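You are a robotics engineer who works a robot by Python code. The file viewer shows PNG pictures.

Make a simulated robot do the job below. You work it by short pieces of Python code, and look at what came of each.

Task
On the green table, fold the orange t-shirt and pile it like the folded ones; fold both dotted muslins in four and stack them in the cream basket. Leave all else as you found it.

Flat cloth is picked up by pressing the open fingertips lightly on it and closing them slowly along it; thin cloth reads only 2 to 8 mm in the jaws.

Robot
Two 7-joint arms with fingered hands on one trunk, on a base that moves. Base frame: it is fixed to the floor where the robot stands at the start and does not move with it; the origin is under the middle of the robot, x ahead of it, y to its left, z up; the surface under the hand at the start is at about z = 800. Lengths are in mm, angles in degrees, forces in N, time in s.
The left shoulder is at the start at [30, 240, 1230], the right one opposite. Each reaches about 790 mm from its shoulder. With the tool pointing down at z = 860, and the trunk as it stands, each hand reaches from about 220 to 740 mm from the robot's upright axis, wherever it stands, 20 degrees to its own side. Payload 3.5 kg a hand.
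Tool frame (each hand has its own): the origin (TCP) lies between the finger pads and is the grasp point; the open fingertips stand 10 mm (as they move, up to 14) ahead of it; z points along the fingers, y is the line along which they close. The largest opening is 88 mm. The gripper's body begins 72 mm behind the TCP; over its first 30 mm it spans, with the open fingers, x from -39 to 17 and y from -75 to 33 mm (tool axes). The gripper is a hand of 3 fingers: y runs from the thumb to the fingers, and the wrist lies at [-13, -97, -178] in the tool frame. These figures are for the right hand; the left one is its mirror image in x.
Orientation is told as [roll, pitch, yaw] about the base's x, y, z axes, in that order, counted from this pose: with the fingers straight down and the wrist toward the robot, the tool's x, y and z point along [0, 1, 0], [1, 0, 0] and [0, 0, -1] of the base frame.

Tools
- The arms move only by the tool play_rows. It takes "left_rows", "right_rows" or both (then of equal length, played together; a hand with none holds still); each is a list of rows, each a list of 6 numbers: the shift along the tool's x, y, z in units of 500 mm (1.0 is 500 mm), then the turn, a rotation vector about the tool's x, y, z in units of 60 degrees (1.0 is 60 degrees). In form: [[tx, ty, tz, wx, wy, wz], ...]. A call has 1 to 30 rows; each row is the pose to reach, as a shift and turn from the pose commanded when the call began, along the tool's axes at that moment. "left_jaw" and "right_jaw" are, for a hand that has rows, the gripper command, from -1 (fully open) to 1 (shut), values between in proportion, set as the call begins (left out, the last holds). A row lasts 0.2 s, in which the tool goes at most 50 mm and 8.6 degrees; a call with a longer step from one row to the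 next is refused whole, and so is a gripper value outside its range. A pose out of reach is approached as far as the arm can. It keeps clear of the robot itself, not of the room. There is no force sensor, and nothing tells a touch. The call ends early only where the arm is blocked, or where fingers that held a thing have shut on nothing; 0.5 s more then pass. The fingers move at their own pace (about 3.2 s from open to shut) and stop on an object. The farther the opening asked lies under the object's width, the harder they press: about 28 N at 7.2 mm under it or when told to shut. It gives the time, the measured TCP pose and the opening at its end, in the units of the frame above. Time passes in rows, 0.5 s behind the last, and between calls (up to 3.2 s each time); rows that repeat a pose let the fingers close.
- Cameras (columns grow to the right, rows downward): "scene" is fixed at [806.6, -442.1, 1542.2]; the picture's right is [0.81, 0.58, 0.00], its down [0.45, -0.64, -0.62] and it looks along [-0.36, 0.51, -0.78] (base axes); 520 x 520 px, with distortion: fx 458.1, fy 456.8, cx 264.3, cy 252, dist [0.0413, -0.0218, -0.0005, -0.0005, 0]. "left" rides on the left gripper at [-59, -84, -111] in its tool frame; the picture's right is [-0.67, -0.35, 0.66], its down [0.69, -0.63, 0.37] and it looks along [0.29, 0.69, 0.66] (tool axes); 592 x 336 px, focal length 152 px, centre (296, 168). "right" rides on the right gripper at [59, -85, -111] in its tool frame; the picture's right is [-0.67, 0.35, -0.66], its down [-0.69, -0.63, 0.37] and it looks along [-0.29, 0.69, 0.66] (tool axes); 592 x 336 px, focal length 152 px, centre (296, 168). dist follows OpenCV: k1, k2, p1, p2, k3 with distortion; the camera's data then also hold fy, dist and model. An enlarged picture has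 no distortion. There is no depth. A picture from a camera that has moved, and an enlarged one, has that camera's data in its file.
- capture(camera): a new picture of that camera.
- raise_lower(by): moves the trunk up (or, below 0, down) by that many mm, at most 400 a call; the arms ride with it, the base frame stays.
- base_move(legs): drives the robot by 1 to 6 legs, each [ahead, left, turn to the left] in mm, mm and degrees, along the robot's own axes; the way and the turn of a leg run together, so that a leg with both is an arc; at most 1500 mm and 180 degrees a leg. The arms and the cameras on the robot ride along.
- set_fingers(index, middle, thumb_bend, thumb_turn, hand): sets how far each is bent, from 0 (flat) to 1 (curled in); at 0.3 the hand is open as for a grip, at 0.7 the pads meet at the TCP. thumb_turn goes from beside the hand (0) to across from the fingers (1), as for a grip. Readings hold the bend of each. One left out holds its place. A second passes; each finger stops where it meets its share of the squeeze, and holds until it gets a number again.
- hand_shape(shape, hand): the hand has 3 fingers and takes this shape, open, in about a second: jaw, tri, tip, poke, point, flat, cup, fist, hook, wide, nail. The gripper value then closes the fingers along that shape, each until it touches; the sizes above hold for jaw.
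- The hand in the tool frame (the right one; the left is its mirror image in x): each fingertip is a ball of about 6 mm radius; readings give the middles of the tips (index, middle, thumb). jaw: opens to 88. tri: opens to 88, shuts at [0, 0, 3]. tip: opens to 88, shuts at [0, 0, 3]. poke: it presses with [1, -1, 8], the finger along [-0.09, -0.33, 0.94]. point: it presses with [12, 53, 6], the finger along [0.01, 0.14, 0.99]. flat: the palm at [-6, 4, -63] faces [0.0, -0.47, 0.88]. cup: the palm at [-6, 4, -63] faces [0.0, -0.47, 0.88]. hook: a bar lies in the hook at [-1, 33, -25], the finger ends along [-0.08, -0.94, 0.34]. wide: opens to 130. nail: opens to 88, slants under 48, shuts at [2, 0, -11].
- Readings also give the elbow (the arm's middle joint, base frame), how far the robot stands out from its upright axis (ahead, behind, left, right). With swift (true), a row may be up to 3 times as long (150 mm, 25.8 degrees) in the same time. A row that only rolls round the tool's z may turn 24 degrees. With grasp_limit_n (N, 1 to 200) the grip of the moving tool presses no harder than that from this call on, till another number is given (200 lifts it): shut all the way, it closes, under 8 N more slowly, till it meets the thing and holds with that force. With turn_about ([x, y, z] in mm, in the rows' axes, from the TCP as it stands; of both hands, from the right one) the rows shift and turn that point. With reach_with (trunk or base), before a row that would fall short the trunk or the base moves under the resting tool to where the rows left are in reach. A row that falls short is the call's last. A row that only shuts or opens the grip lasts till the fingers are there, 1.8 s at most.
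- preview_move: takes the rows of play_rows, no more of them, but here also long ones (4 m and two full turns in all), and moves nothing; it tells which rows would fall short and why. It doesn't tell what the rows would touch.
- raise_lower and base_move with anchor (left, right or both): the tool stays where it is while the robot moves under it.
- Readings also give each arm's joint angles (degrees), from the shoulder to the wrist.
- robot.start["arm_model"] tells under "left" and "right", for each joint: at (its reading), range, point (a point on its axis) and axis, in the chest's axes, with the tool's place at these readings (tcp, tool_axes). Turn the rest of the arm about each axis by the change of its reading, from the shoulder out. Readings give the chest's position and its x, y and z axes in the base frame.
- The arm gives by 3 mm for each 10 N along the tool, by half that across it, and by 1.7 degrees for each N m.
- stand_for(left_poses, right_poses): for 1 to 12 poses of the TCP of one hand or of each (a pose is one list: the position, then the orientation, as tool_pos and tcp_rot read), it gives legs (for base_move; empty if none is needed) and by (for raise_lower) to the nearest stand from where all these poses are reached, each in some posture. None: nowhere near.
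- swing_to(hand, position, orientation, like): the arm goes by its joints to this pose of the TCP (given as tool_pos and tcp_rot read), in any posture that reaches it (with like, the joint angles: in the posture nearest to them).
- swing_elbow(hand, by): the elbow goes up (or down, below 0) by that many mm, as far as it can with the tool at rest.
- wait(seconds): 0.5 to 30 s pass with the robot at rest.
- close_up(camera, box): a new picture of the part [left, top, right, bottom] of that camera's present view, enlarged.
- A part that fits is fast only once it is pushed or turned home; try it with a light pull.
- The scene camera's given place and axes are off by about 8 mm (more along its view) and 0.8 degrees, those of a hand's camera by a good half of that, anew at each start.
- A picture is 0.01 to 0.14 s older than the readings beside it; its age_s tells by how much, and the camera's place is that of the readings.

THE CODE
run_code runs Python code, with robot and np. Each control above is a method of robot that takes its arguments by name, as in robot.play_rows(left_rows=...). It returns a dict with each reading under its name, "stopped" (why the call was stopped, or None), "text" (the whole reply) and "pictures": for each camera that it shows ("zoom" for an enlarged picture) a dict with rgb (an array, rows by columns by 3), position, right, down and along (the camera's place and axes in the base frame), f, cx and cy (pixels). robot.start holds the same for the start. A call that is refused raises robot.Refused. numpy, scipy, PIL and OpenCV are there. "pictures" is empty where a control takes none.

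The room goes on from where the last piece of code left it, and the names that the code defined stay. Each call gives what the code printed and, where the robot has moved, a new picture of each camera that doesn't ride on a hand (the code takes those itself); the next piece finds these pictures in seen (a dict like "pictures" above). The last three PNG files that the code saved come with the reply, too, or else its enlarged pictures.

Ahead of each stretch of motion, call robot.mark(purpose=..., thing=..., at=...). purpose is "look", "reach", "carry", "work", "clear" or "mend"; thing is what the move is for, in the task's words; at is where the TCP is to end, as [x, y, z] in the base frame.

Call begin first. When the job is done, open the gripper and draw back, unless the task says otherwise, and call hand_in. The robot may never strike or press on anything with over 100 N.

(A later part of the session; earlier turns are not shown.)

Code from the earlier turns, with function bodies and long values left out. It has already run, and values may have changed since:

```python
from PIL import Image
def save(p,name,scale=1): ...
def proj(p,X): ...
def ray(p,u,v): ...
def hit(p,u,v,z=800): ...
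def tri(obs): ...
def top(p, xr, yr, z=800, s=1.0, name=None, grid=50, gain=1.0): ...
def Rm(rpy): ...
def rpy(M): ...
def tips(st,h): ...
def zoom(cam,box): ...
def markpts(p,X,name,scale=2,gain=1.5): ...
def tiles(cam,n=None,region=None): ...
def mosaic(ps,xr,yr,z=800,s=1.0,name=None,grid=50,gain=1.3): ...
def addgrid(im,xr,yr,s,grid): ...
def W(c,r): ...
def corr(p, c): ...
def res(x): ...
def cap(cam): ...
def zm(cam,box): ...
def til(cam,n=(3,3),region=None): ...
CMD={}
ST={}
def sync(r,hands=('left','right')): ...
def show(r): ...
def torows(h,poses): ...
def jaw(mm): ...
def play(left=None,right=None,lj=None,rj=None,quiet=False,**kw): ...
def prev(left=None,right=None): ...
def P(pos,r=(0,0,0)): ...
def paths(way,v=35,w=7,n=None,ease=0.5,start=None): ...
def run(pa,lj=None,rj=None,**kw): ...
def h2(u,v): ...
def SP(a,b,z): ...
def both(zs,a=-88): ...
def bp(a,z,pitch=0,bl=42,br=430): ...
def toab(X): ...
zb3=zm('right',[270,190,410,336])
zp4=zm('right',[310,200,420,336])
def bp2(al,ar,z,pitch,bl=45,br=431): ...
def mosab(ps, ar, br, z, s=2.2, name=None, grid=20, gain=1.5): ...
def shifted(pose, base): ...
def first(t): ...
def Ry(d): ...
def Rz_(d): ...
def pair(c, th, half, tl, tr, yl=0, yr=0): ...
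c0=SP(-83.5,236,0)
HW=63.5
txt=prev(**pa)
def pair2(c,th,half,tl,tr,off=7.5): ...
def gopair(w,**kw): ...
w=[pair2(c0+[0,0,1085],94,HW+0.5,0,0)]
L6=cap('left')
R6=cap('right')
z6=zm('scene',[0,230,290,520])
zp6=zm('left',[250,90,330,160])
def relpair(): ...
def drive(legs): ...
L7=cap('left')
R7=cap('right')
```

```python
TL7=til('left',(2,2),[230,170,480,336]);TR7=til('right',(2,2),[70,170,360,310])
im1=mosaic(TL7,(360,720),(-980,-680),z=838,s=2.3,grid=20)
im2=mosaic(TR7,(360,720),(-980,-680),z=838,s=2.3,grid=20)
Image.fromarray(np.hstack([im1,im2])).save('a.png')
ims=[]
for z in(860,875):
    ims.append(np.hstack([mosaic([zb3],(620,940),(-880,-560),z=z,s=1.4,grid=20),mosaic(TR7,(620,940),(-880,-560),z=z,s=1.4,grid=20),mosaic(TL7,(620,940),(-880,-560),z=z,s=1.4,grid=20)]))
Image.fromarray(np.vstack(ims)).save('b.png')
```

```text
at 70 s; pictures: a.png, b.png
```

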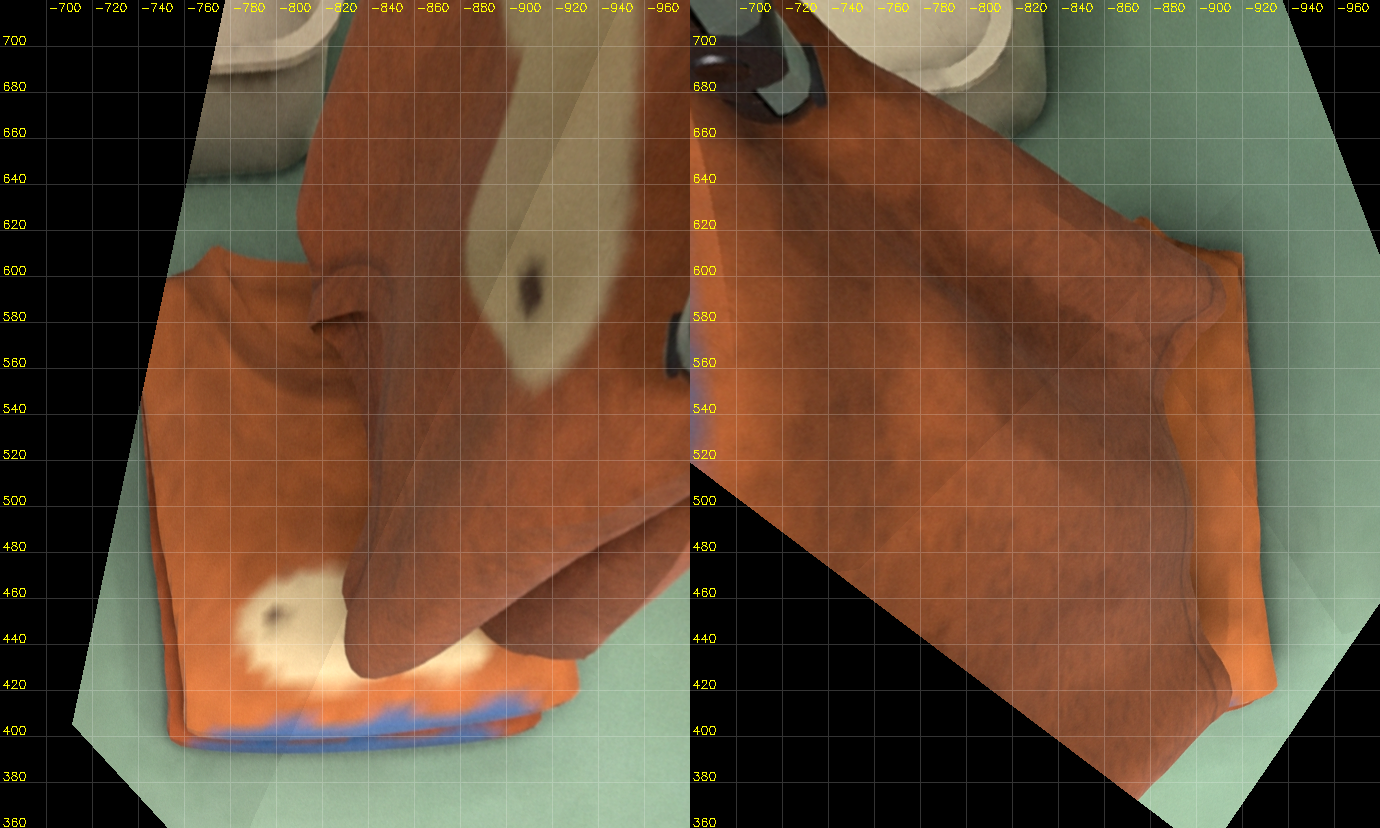

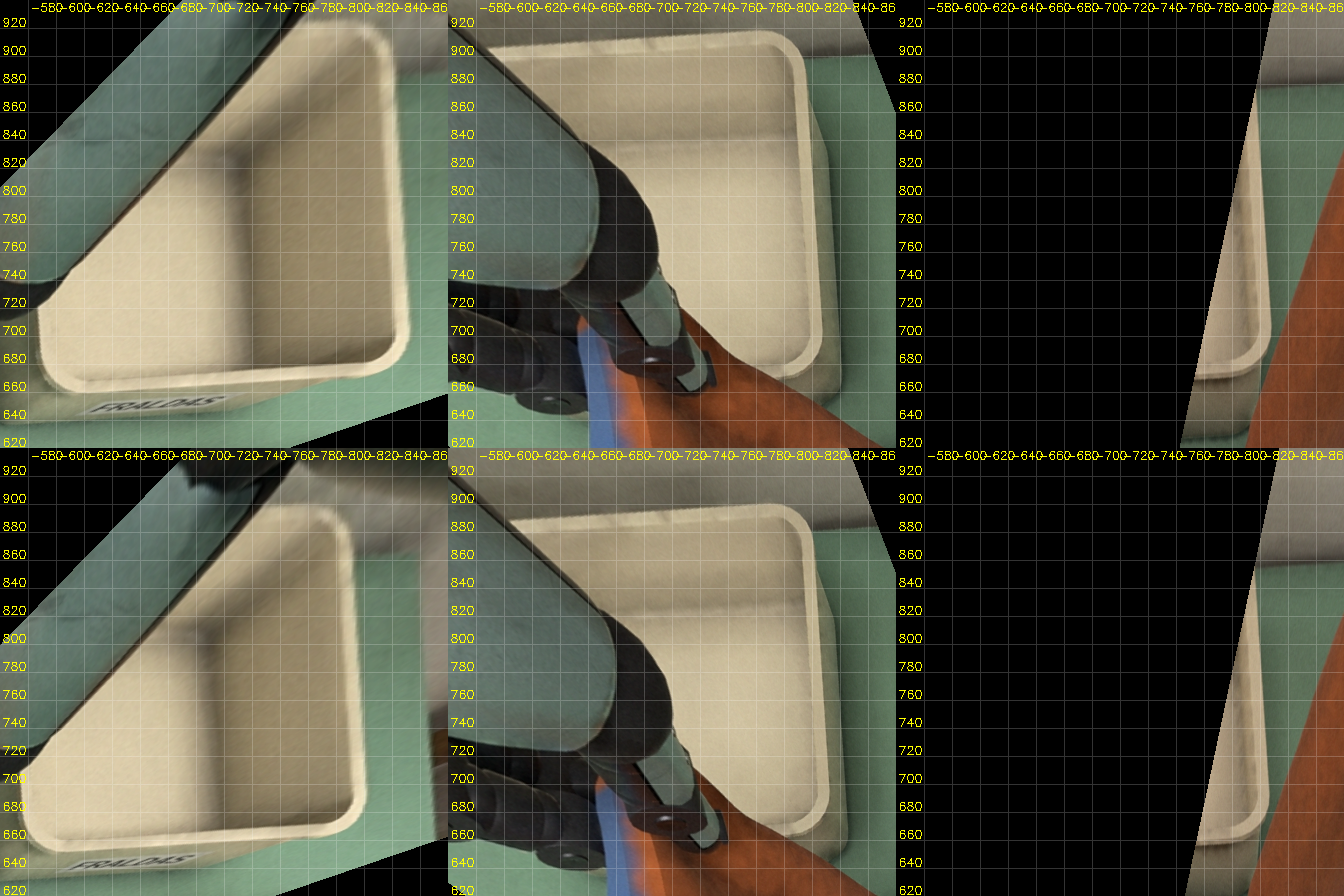

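```python
TH=4.6
def PL(x,z): return np.array([x,-846+(x-406)*np.tan(np.radians(TH)),z])
cA=np.array([506.5,-863.3,1085.]);cB=PL(612,1094)
w=[pair2(cA+(cB-cA)*f,93.7+(TH-93.7)*f,HW+0.5,25*f,25*f) for f in np.linspace(0,1,9)[1:]]
pa=gopair(w,v=25,w=6)
txt=prev(**pa);print(len(pa['left']),txt)
if txt.startswith('every row'):
    r=run(pa)
    print(r['left_joint angles'],r['right_joint angles'],r['left_elbow'],r['right_elbow'])
    L8=cap('left');R8=cap('right');save(L8,'a.png',2);save(R8,'b.png',2)
```

```text
Traceback (most recent call last):
  File "code35", line 6, in <module>
    pa=gopair(w,v=25,w=6)
TypeError: gopair() got multiple values for argument 'w'
at 70 s; pictures: none, as the robot has not moved
```

```python
def gopair(ws,**kw):
    return paths({'left':[x[0] for x in ws],'right':[x[1] for x in ws]},**kw)
pa=gopair(w,v=25,w=6.5)
txt=prev(**pa);print(len(pa['left']),txt)
if txt.startswith('every row'):
    r=run(pa)
    print(r['left_joint angles'],r['right_joint angles'],r['left_elbow'],r['right_elbow'])
    L8=cap('left');R8=cap('right');save(L8,'a.png',2);save(R8,'b.png',2)
```

```text
17 every row is in reach
left fingertips at the last pose, as now bent (base frame): [[600.0, -761.0, 1089.0], [601.0, -776.0, 1089.0], [613.0, -765.0, 1096.0]]
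right fingertips at the last pose, as now bent (base frame): [[624.0, -888.0, 1096.0], [627.0, -901.0, 1096.0], [611.0, -895.0, 1090.0]]
t 73.8 stopped: None base [41.8, -847.5, 0.3]
  left [599.1, -766.5, 1091.4] [0.2, 24.7, -175.2] open 0.0 err [-0.99 -0.32  0.57]
  right [623.0, -892.8, 1098.9] [0.2, -25.0, 4.6] open 0.0 err [-0.91 -0.13  1.73]
[87.8, 23.5, -53.1, 53.5, 142.0, -143.6, -71.5] [50.0, 13.1, -25.6, 103.6, 30.8, -102.3, 69.1] [389.0, -602.0, 1239.0] [319.0, -1102.0, 1048.0]
at 75 s; pictures: scene, a.png, b.png
```

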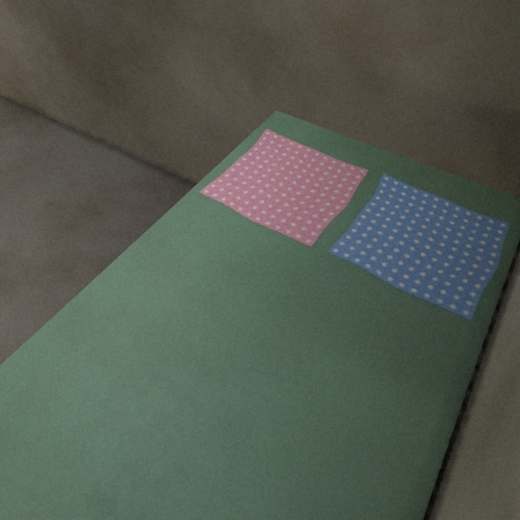

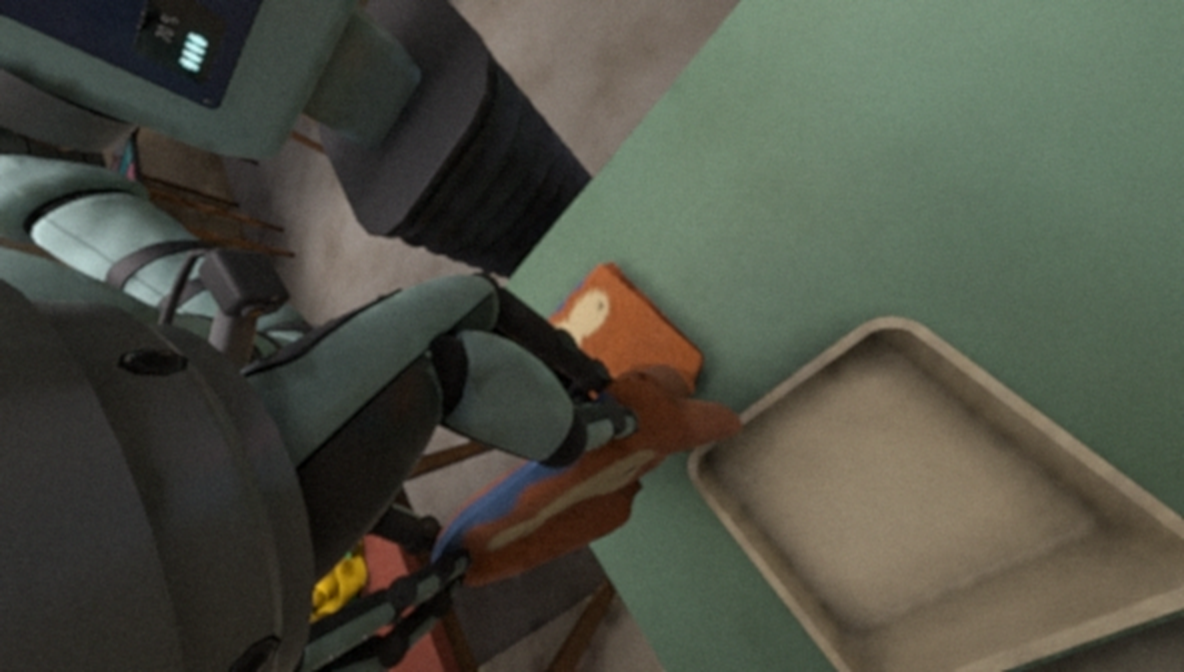

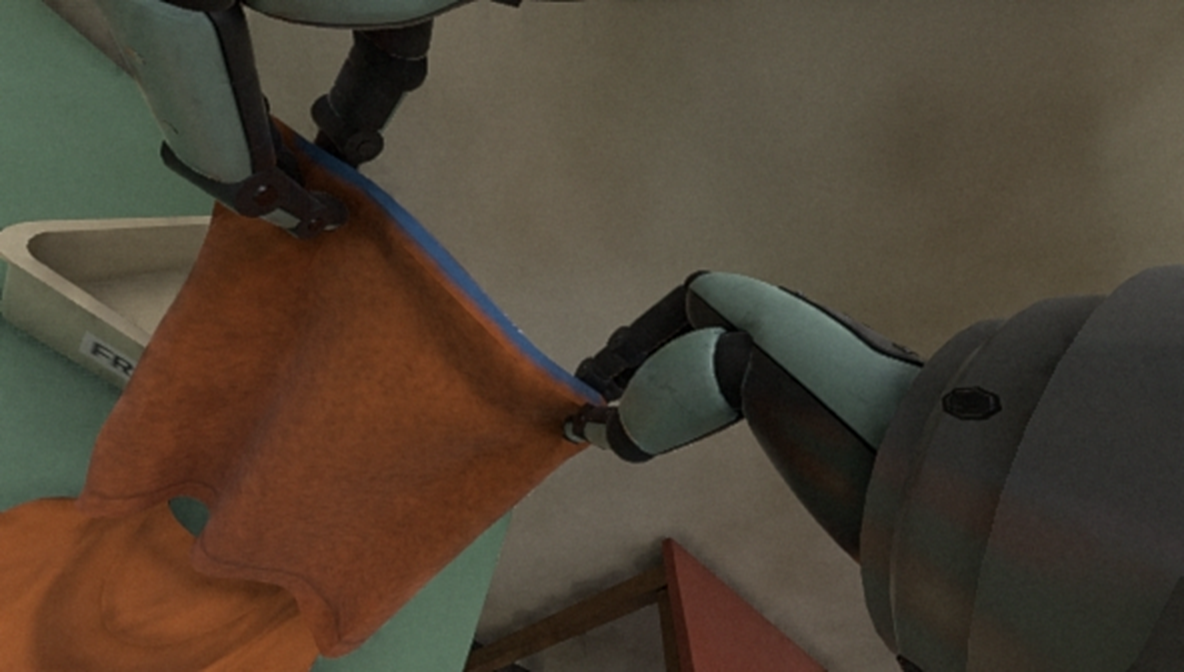

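```python
for p in[(80,497),(185,495),(195,560),(290,595),(330,655)]:print('hem',hit(R8,*h2(*p),902))
for p,z in[((740,420),895),((640,485),880),((625,520),895),((670,368),902)]:print('col',hit(L8,*h2(*p),z))
save(zm('left',[280,150,390,300]),'a.png',2)
save(zm('right',[20,170,260,336]),'b.png',2)
TL8=til('left',(2,2),[330,140,592,336])
mosaic(TL8,(620,940),(-880,-540),z=870,s=2.5,grid=20,name='c.png');
```

```text
hem [ 580.15 -769.88  902.  ]
hem [ 598.96 -794.24  902.  ]
hem [ 581.82 -824.08  902.  ]
hem [ 588.62 -870.73  902.  ]
hem [ 577.9  -908.35  902.  ]
col [ 665.84 -743.85  895.  ]
col [ 669.78 -878.32  880.  ]
col [ 689.39 -909.07  895.  ]
col [ 587.88 -765.74  902.  ]
at 75 s; pictures: a.png, b.png, c.png
```

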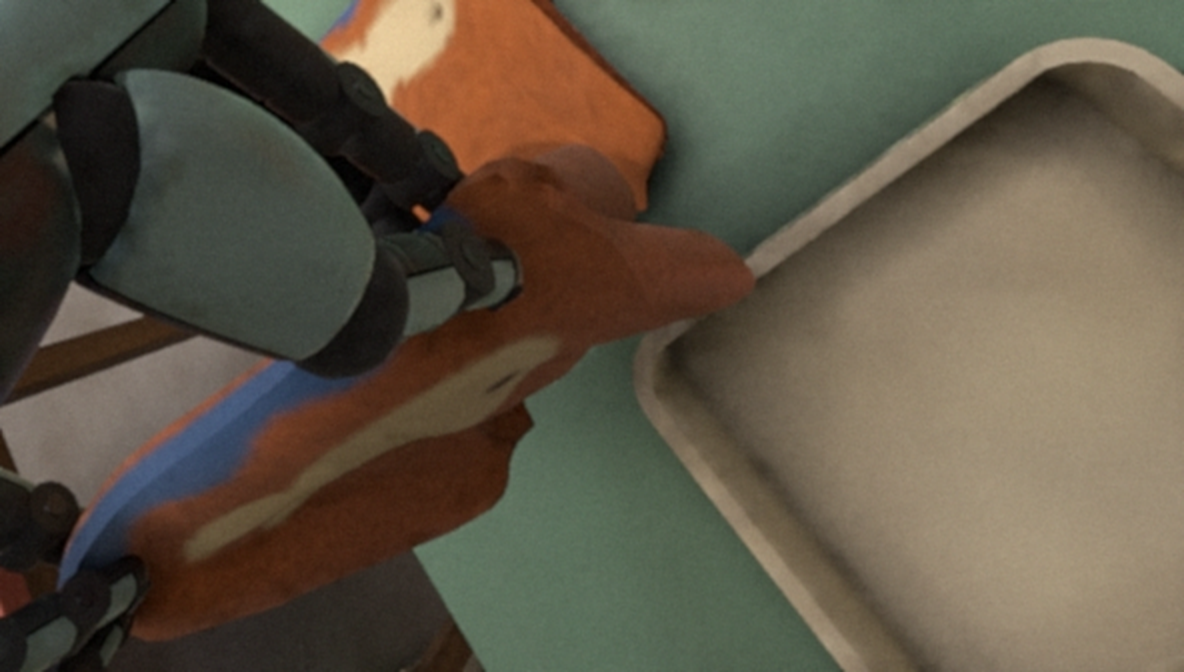

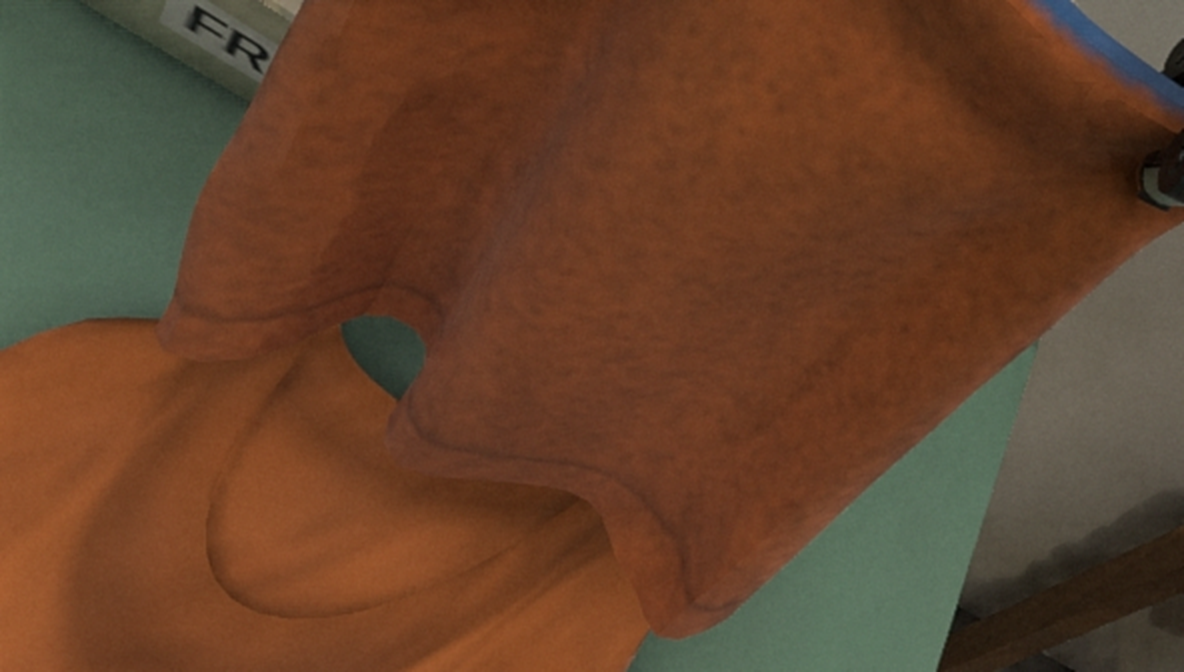

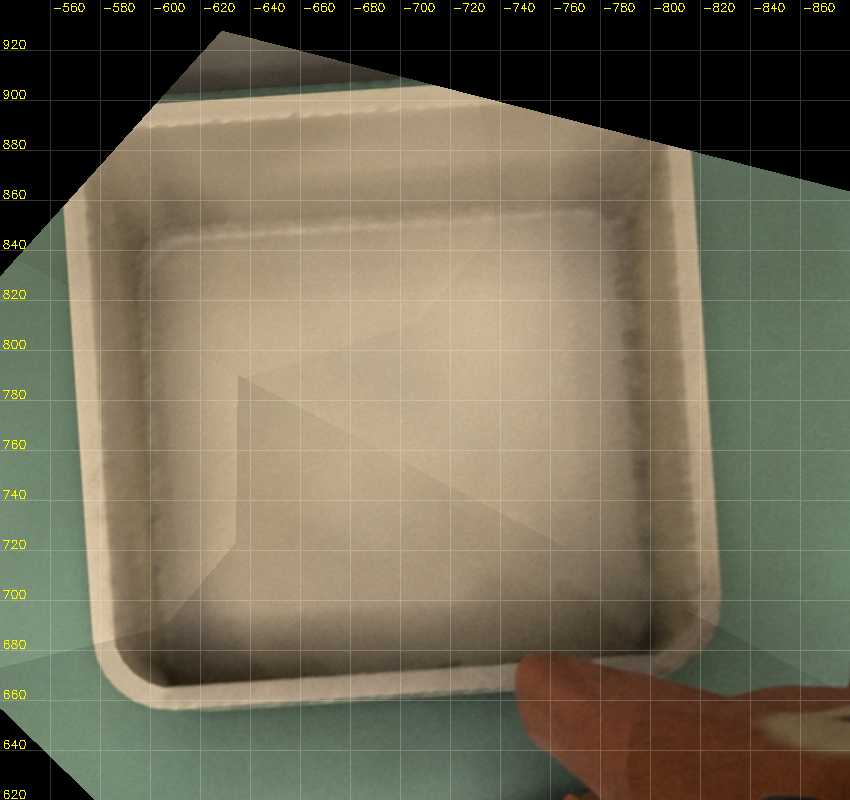

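```python
w=[pair2(PL(x,z),TH,HW+0.5,25,25) for x,z in[(624,1072),(624,1034),(597,1022),(552,1003)]]
pa=gopair(w,v=14)
txt=prev(**pa);print(len(pa['left']),txt)
if txt.startswith('every row'):
    r=run(pa)
    L9=cap('left');R9=cap('right');save(L9,'a.png',2);save(R9,'b.png',2)
```

```text
12 every row is in reach
left fingertips at the last pose, as now bent (base frame): [[540.0, -766.0, 998.0], [543.0, -780.0, 999.0], [554.0, -767.0, 1004.0]]
right fingertips at the last pose, as now bent (base frame): [[562.0, -892.0, 1005.0], [568.0, -906.0, 1004.0], [552.0, -903.0, 1000.0]]
t 78.0 stopped: None base [41.8, -847.5, 0.3]
  left [539.4, -771.4, 1000.3] [0.1, 24.8, -175.2] open 0.0 err [-0.69 -0.4   0.47]
  right [563.7, -897.2, 1007.7] [0.2, -25.0, 4.7] open 0.0 err [-0.21  0.3   1.53]
at 79 s; pictures: scene, a.png, b.png
```

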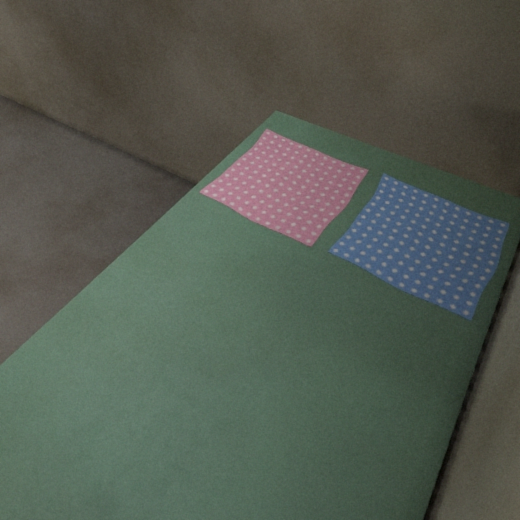

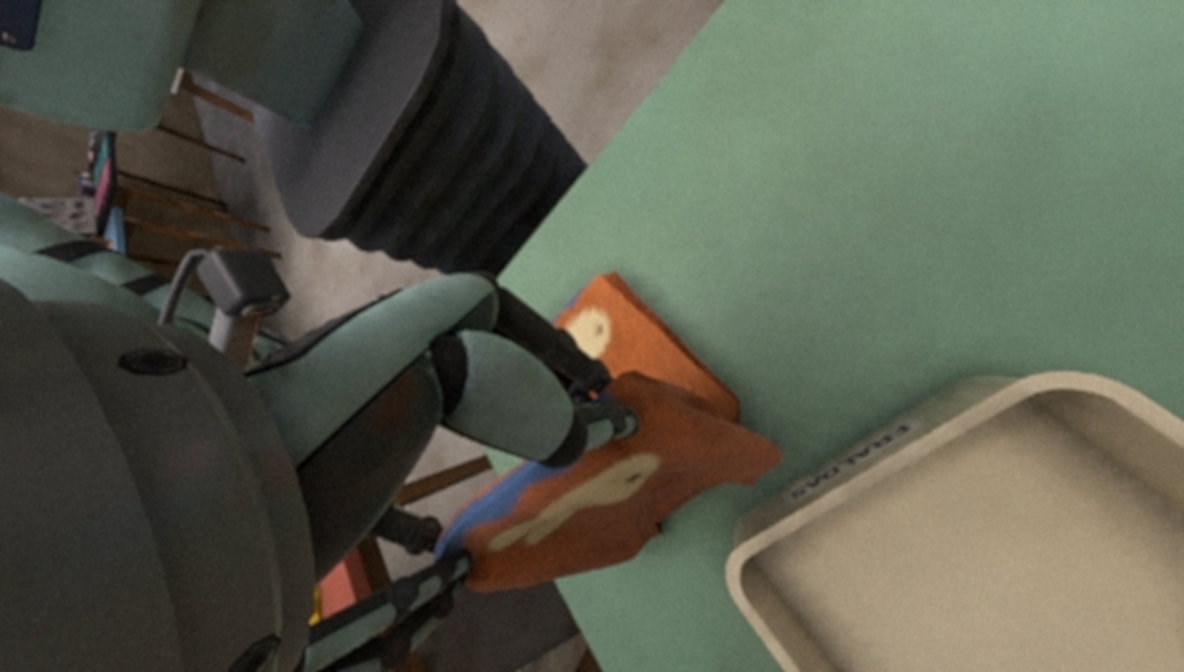

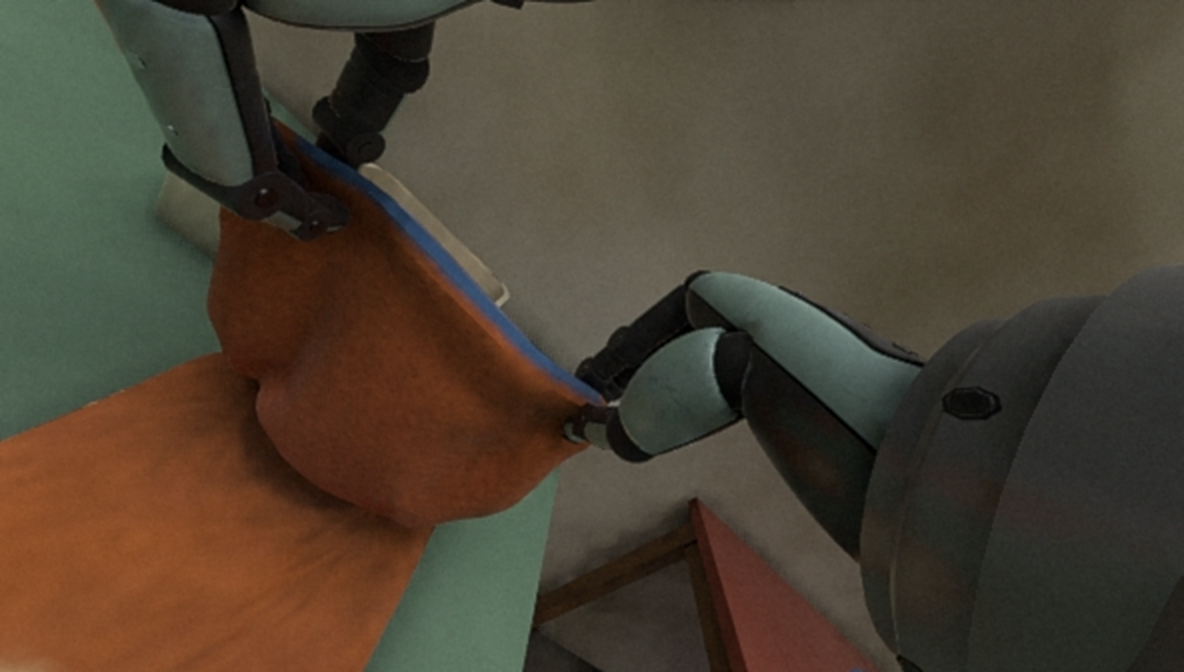

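```python
w=[pair2(PL(x,z),TH,HW+0.5,t,t) for x,z,t in[(508,966,25),(470,922,26),(442,886,27),(427,868,28)]]
pa=gopair(w,v=15)
txt=prev(**pa);print(len(pa['left']),txt)
if txt.startswith('every row'):
    r=run(pa)
    L10=cap('left');R10=cap('right');save(L10,'a.png',2);save(R10,'b.png',2)
    im1=mosaic([L10],(360,720),(-980,-680),z=855,s=2.3,grid=20)
    im2=mosaic([R10],(360,720),(-980,-680),z=855,s=2.3,grid=20)
    Image.fromarray(np.hstack([im1,im2])).save('c.png')
```

```text
15 every row is in reach
left fingertips at the last pose, as now bent (base frame): [[415.0, -777.0, 863.0], [418.0, -791.0, 864.0], [429.0, -778.0, 870.0]]
right fingertips at the last pose, as now bent (base frame): [[437.0, -902.0, 870.0], [443.0, -915.0, 869.0], [428.0, -913.0, 864.0]]
t 86.9 stopped: None base [41.8, -847.5, 0.3]
  left [413.7, -782.2, 865.8] [0.3, 27.9, -175.2] open 0.0 err [-1.57 -1.15  1.32]
  right [438.4, -906.9, 872.8] [0.1, -27.9, 4.5] open 0.0 err [-0.33  0.67  1.28]
at 88 s; pictures: scene, a.png, b.png, c.png
```

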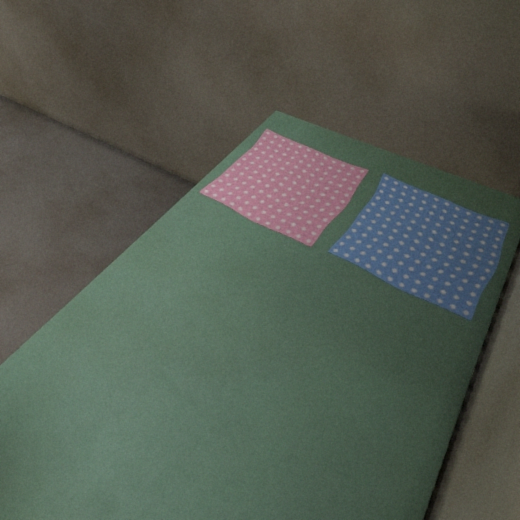

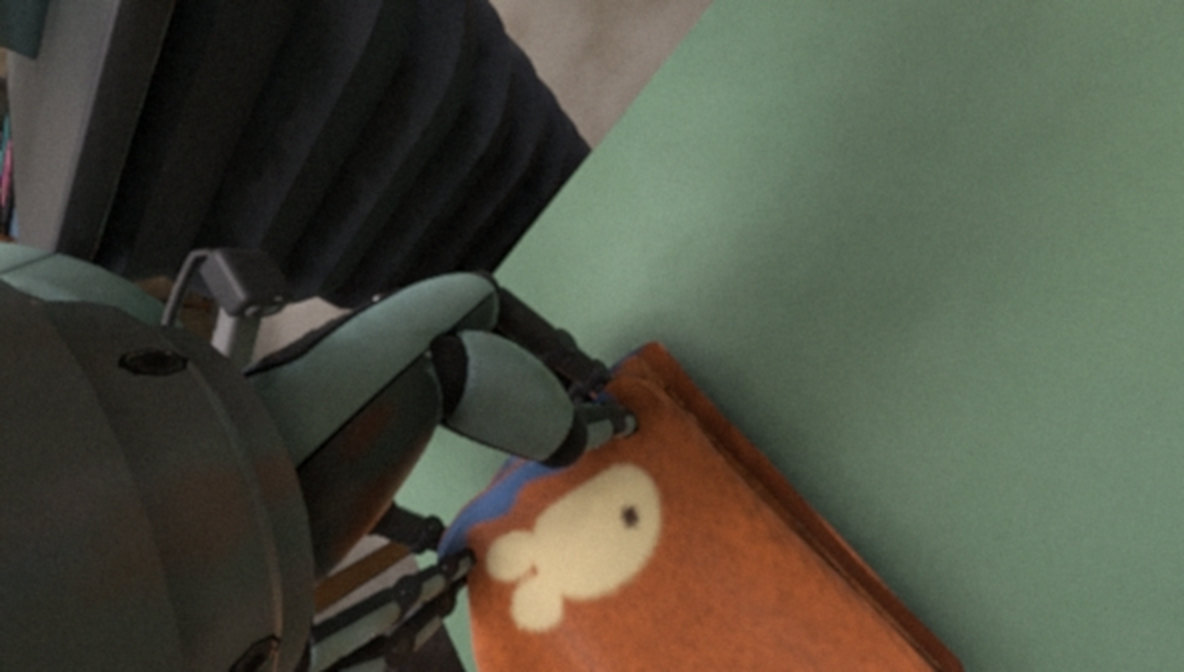

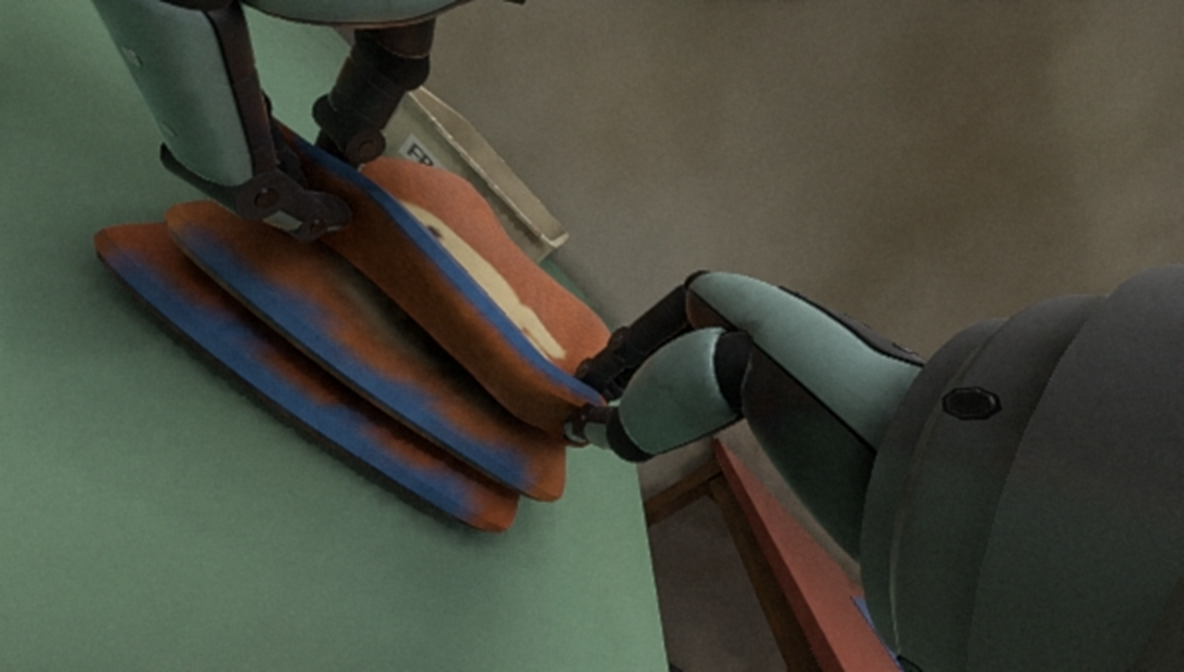

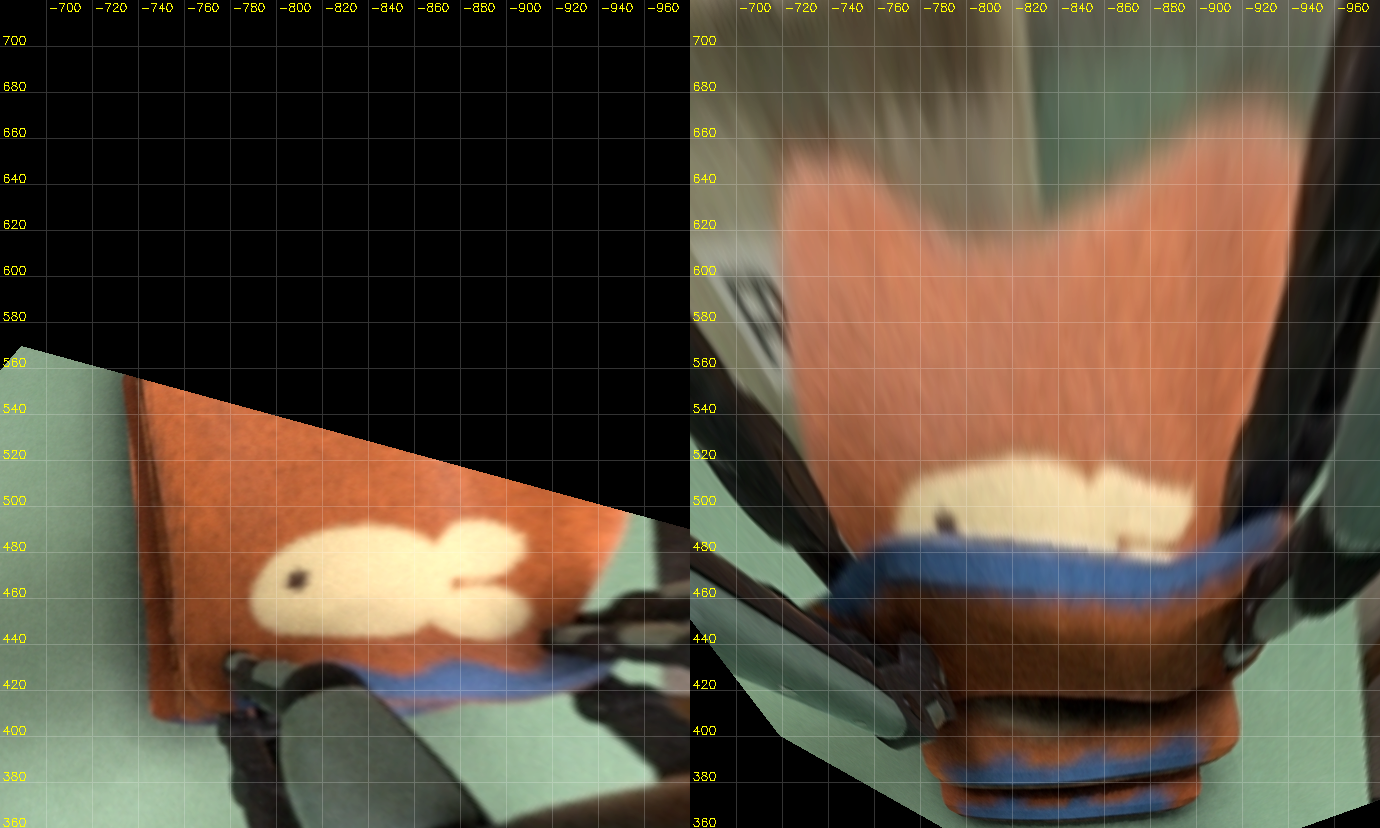

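```python
print(tri([(L10,*h2(630,516)),(R10,*h2(437,231))]))
print('pile eye',tri([(L9,*h2(597,328)),(L7,*h2(803,543)),(zp4,*h2(566,563))]))
save(zm('right',[30,40,330,280]),'a.png',2)
```

```text
(array([ 464.96, -801.94,  867.34]), [np.float64(0.40104261215672854), np.float64(0.4010426121565804)])
pile eye (array([ 452.48, -800.16,  840.71]), [np.float64(1.5053740878788204), np.float64(0.9173227531048895), np.float64(1.0494731045600751)])
at 92 s; pictures: a.png
```

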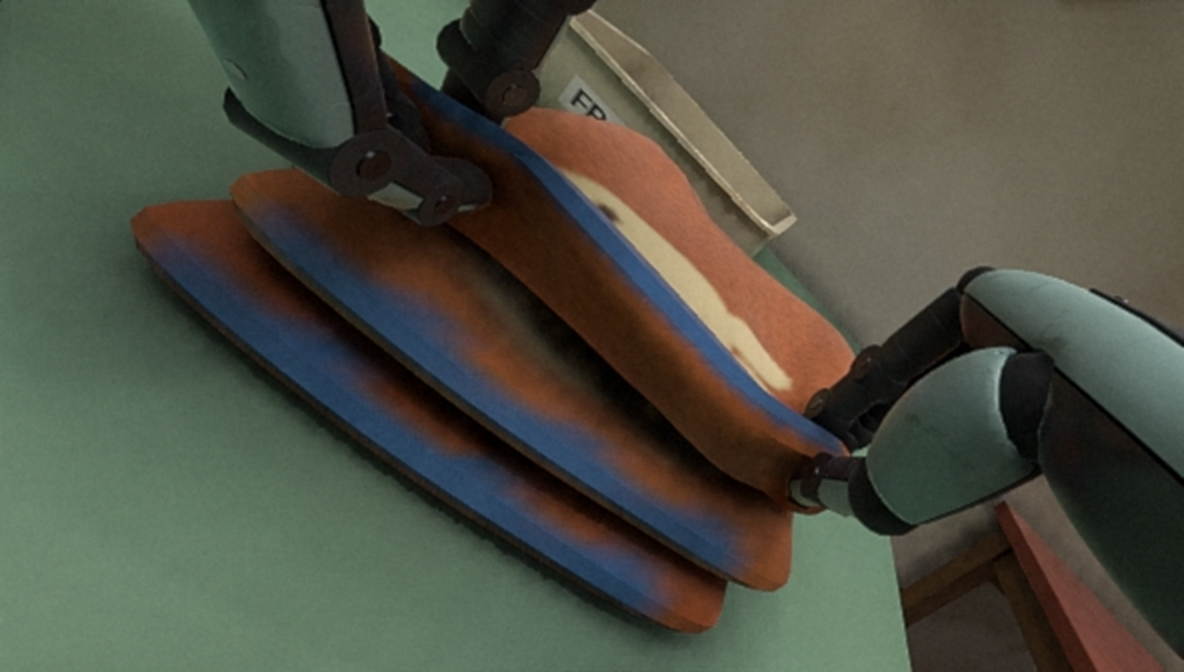

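```python
w=[pair2(PL(417,865),TH,HW+0.5,28,28)]
r=run(gopair(w,n=3))
robot.mark(purpose='clear',thing='orange t-shirt',at=[395,-782,930])
w=[pair2(PL(x,z),TH,HW+0.5,t,t) for x,z,t in[(417,865,28),(417,866,27),(416,867,26),(415,868,25),(413,871,24),(408,882,22),(402,900,19),(398,922,15),(398,945,10)]]
r=play(left=[x[0] for x in w],right=[x[1] for x in w],lj=jaw(44),rj=jaw(44))
L11=cap('left');R11=cap('right');save(L11,'a.png',2);save(R11,'b.png',2)
im1=mosaic([L11],(360,720),(-980,-680),z=860,s=2.3,grid=20)
im2=mosaic([R11],(360,720),(-980,-680),z=860,s=2.3,grid=20)
Image.fromarray(np.hstack([im1,im2])).save('c.png')
```

```text
t 96.7 stopped: None base [41.8, -847.5, 0.3]
  left [404.3, -782.8, 862.6] [0.3, 27.9, -175.2] open 0.0 err [-0.97 -0.95  1.12]
  right [428.4, -907.5, 869.9] [0.1, -27.9, 4.5] open 0.0 err [-0.33  0.88  1.38]
t 101.0 stopped: None base [41.8, -847.5, 0.3]
  left [384.7, -783.4, 943.4] [0.4, 10.2, -175.2] open 44.1 err [-0.81  0.04 -0.3 ]
  right [410.7, -909.8, 947.1] [0.2, -10.0, 4.6] open 44.5 err [0.21 0.05 0.8 ]
at 101 s; pictures: scene, a.png, b.png, c.png
```

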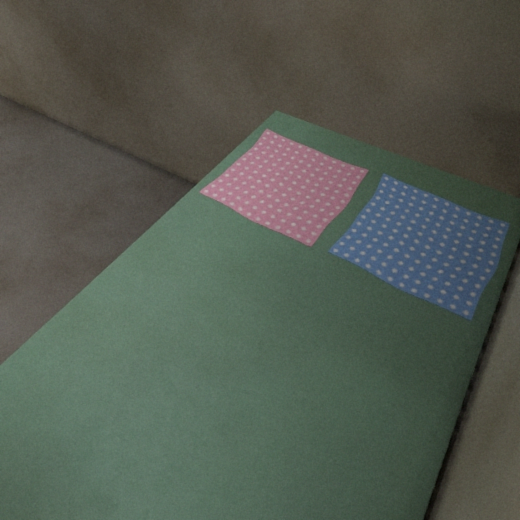

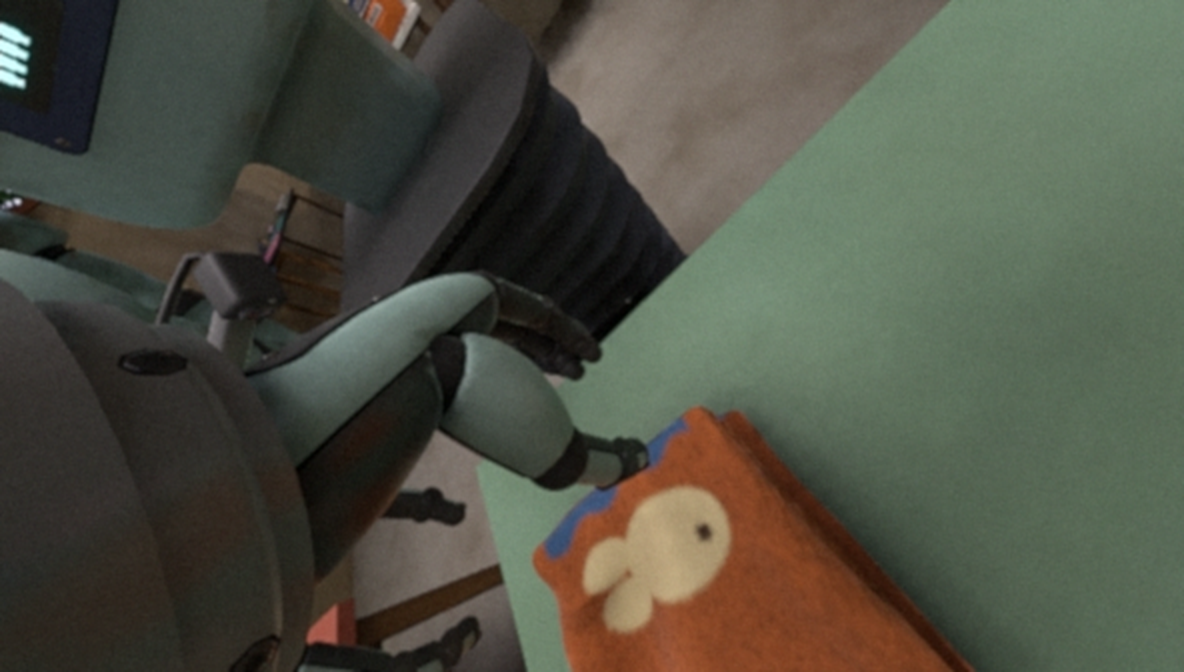

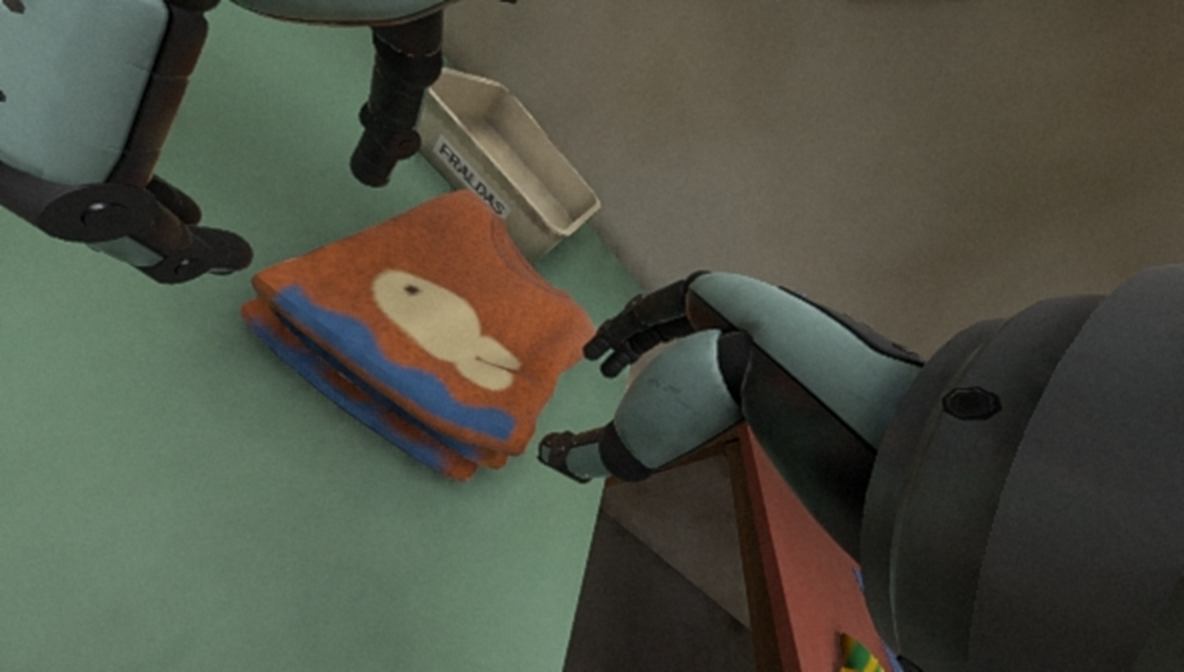

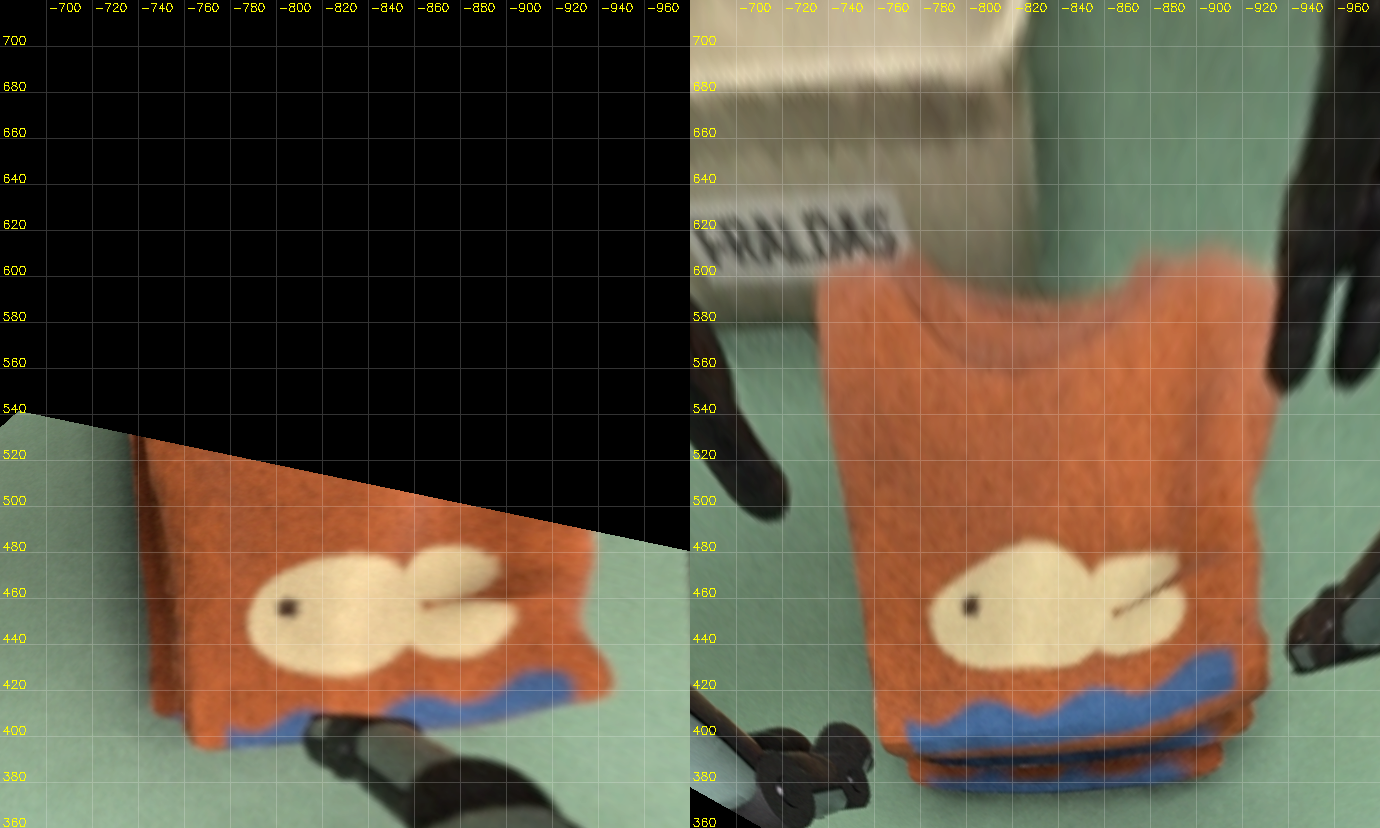

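```python
print('bellows L',tri([(L8,*h2(492,63)),(L11,*h2(539,58))]))
print('bellows R',tri([(L8,*h2(390,237)),(L9,*h2(324,238))]))
print('table edge',[hit(L11,*h2(*p),801) for p in[(945,2),(685,257),(478,463)]])
def pl(p): return [float(x) for x in np.r_[p[0],rpy(p[1])]]
def sf(L_,R_):
    r=robot.stand_for(left_poses=[pl(p) for p in L_],right_poses=[pl(p) for p in R_]);return r['text']
print('basket',sf([P((865,-640,945),(0,-40,4)),P((735,-643,825),(0,0,4))],[P((872,-750,945),(0,-40,4)),P((742,-753,825),(0,0,4))]))
print('blue',sf([P((703,435,808),(0,0,0))],[P((718,180,808),(0,0,0))]))
print('pink',sf([P((362,415,808),(0,0,0))],[P((380,155,808),(0,0,0))]))
print(ST['chest position'],ST['chest axes'],ST['stands out'])
save(zm('right',[110,30,330,260]),'a.png',2)
```

```text
bellows L (array([ 189.2 , -697.01,  978.81]), [np.float64(1.9597808401685677), np.float64(1.9597808401688428)])
bellows R (array([ 204.49, -962.91,  969.26]), [np.float64(0.706498090144119), np.float64(0.706498090144244)])
table edge [array([ 244.22, -451.78,  801.  ]), array([ 260.14, -703.61,  801.  ]), array([  286.06, -1059.93,   801.  ])]
basket legs: [[75.0, 150.0, 0.0]]
by: -200.0
blue legs: [[75.0, 900.0, 0.0], [0.0, 0.0, 15.0]]
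by: -200.0
pink legs: [[0.0, 900.0, 0.0]]
by: 0.0
[30.0, -846.1, 1231.0] [[0.9981, 0.0043, -0.0617], [-0.0043, 1.0, -0.0001], [0.0617, 0.0004, 0.9981]] [470.0, 230.0, 390.0, 340.0]
at 101 s; pictures: scene, a.png
```

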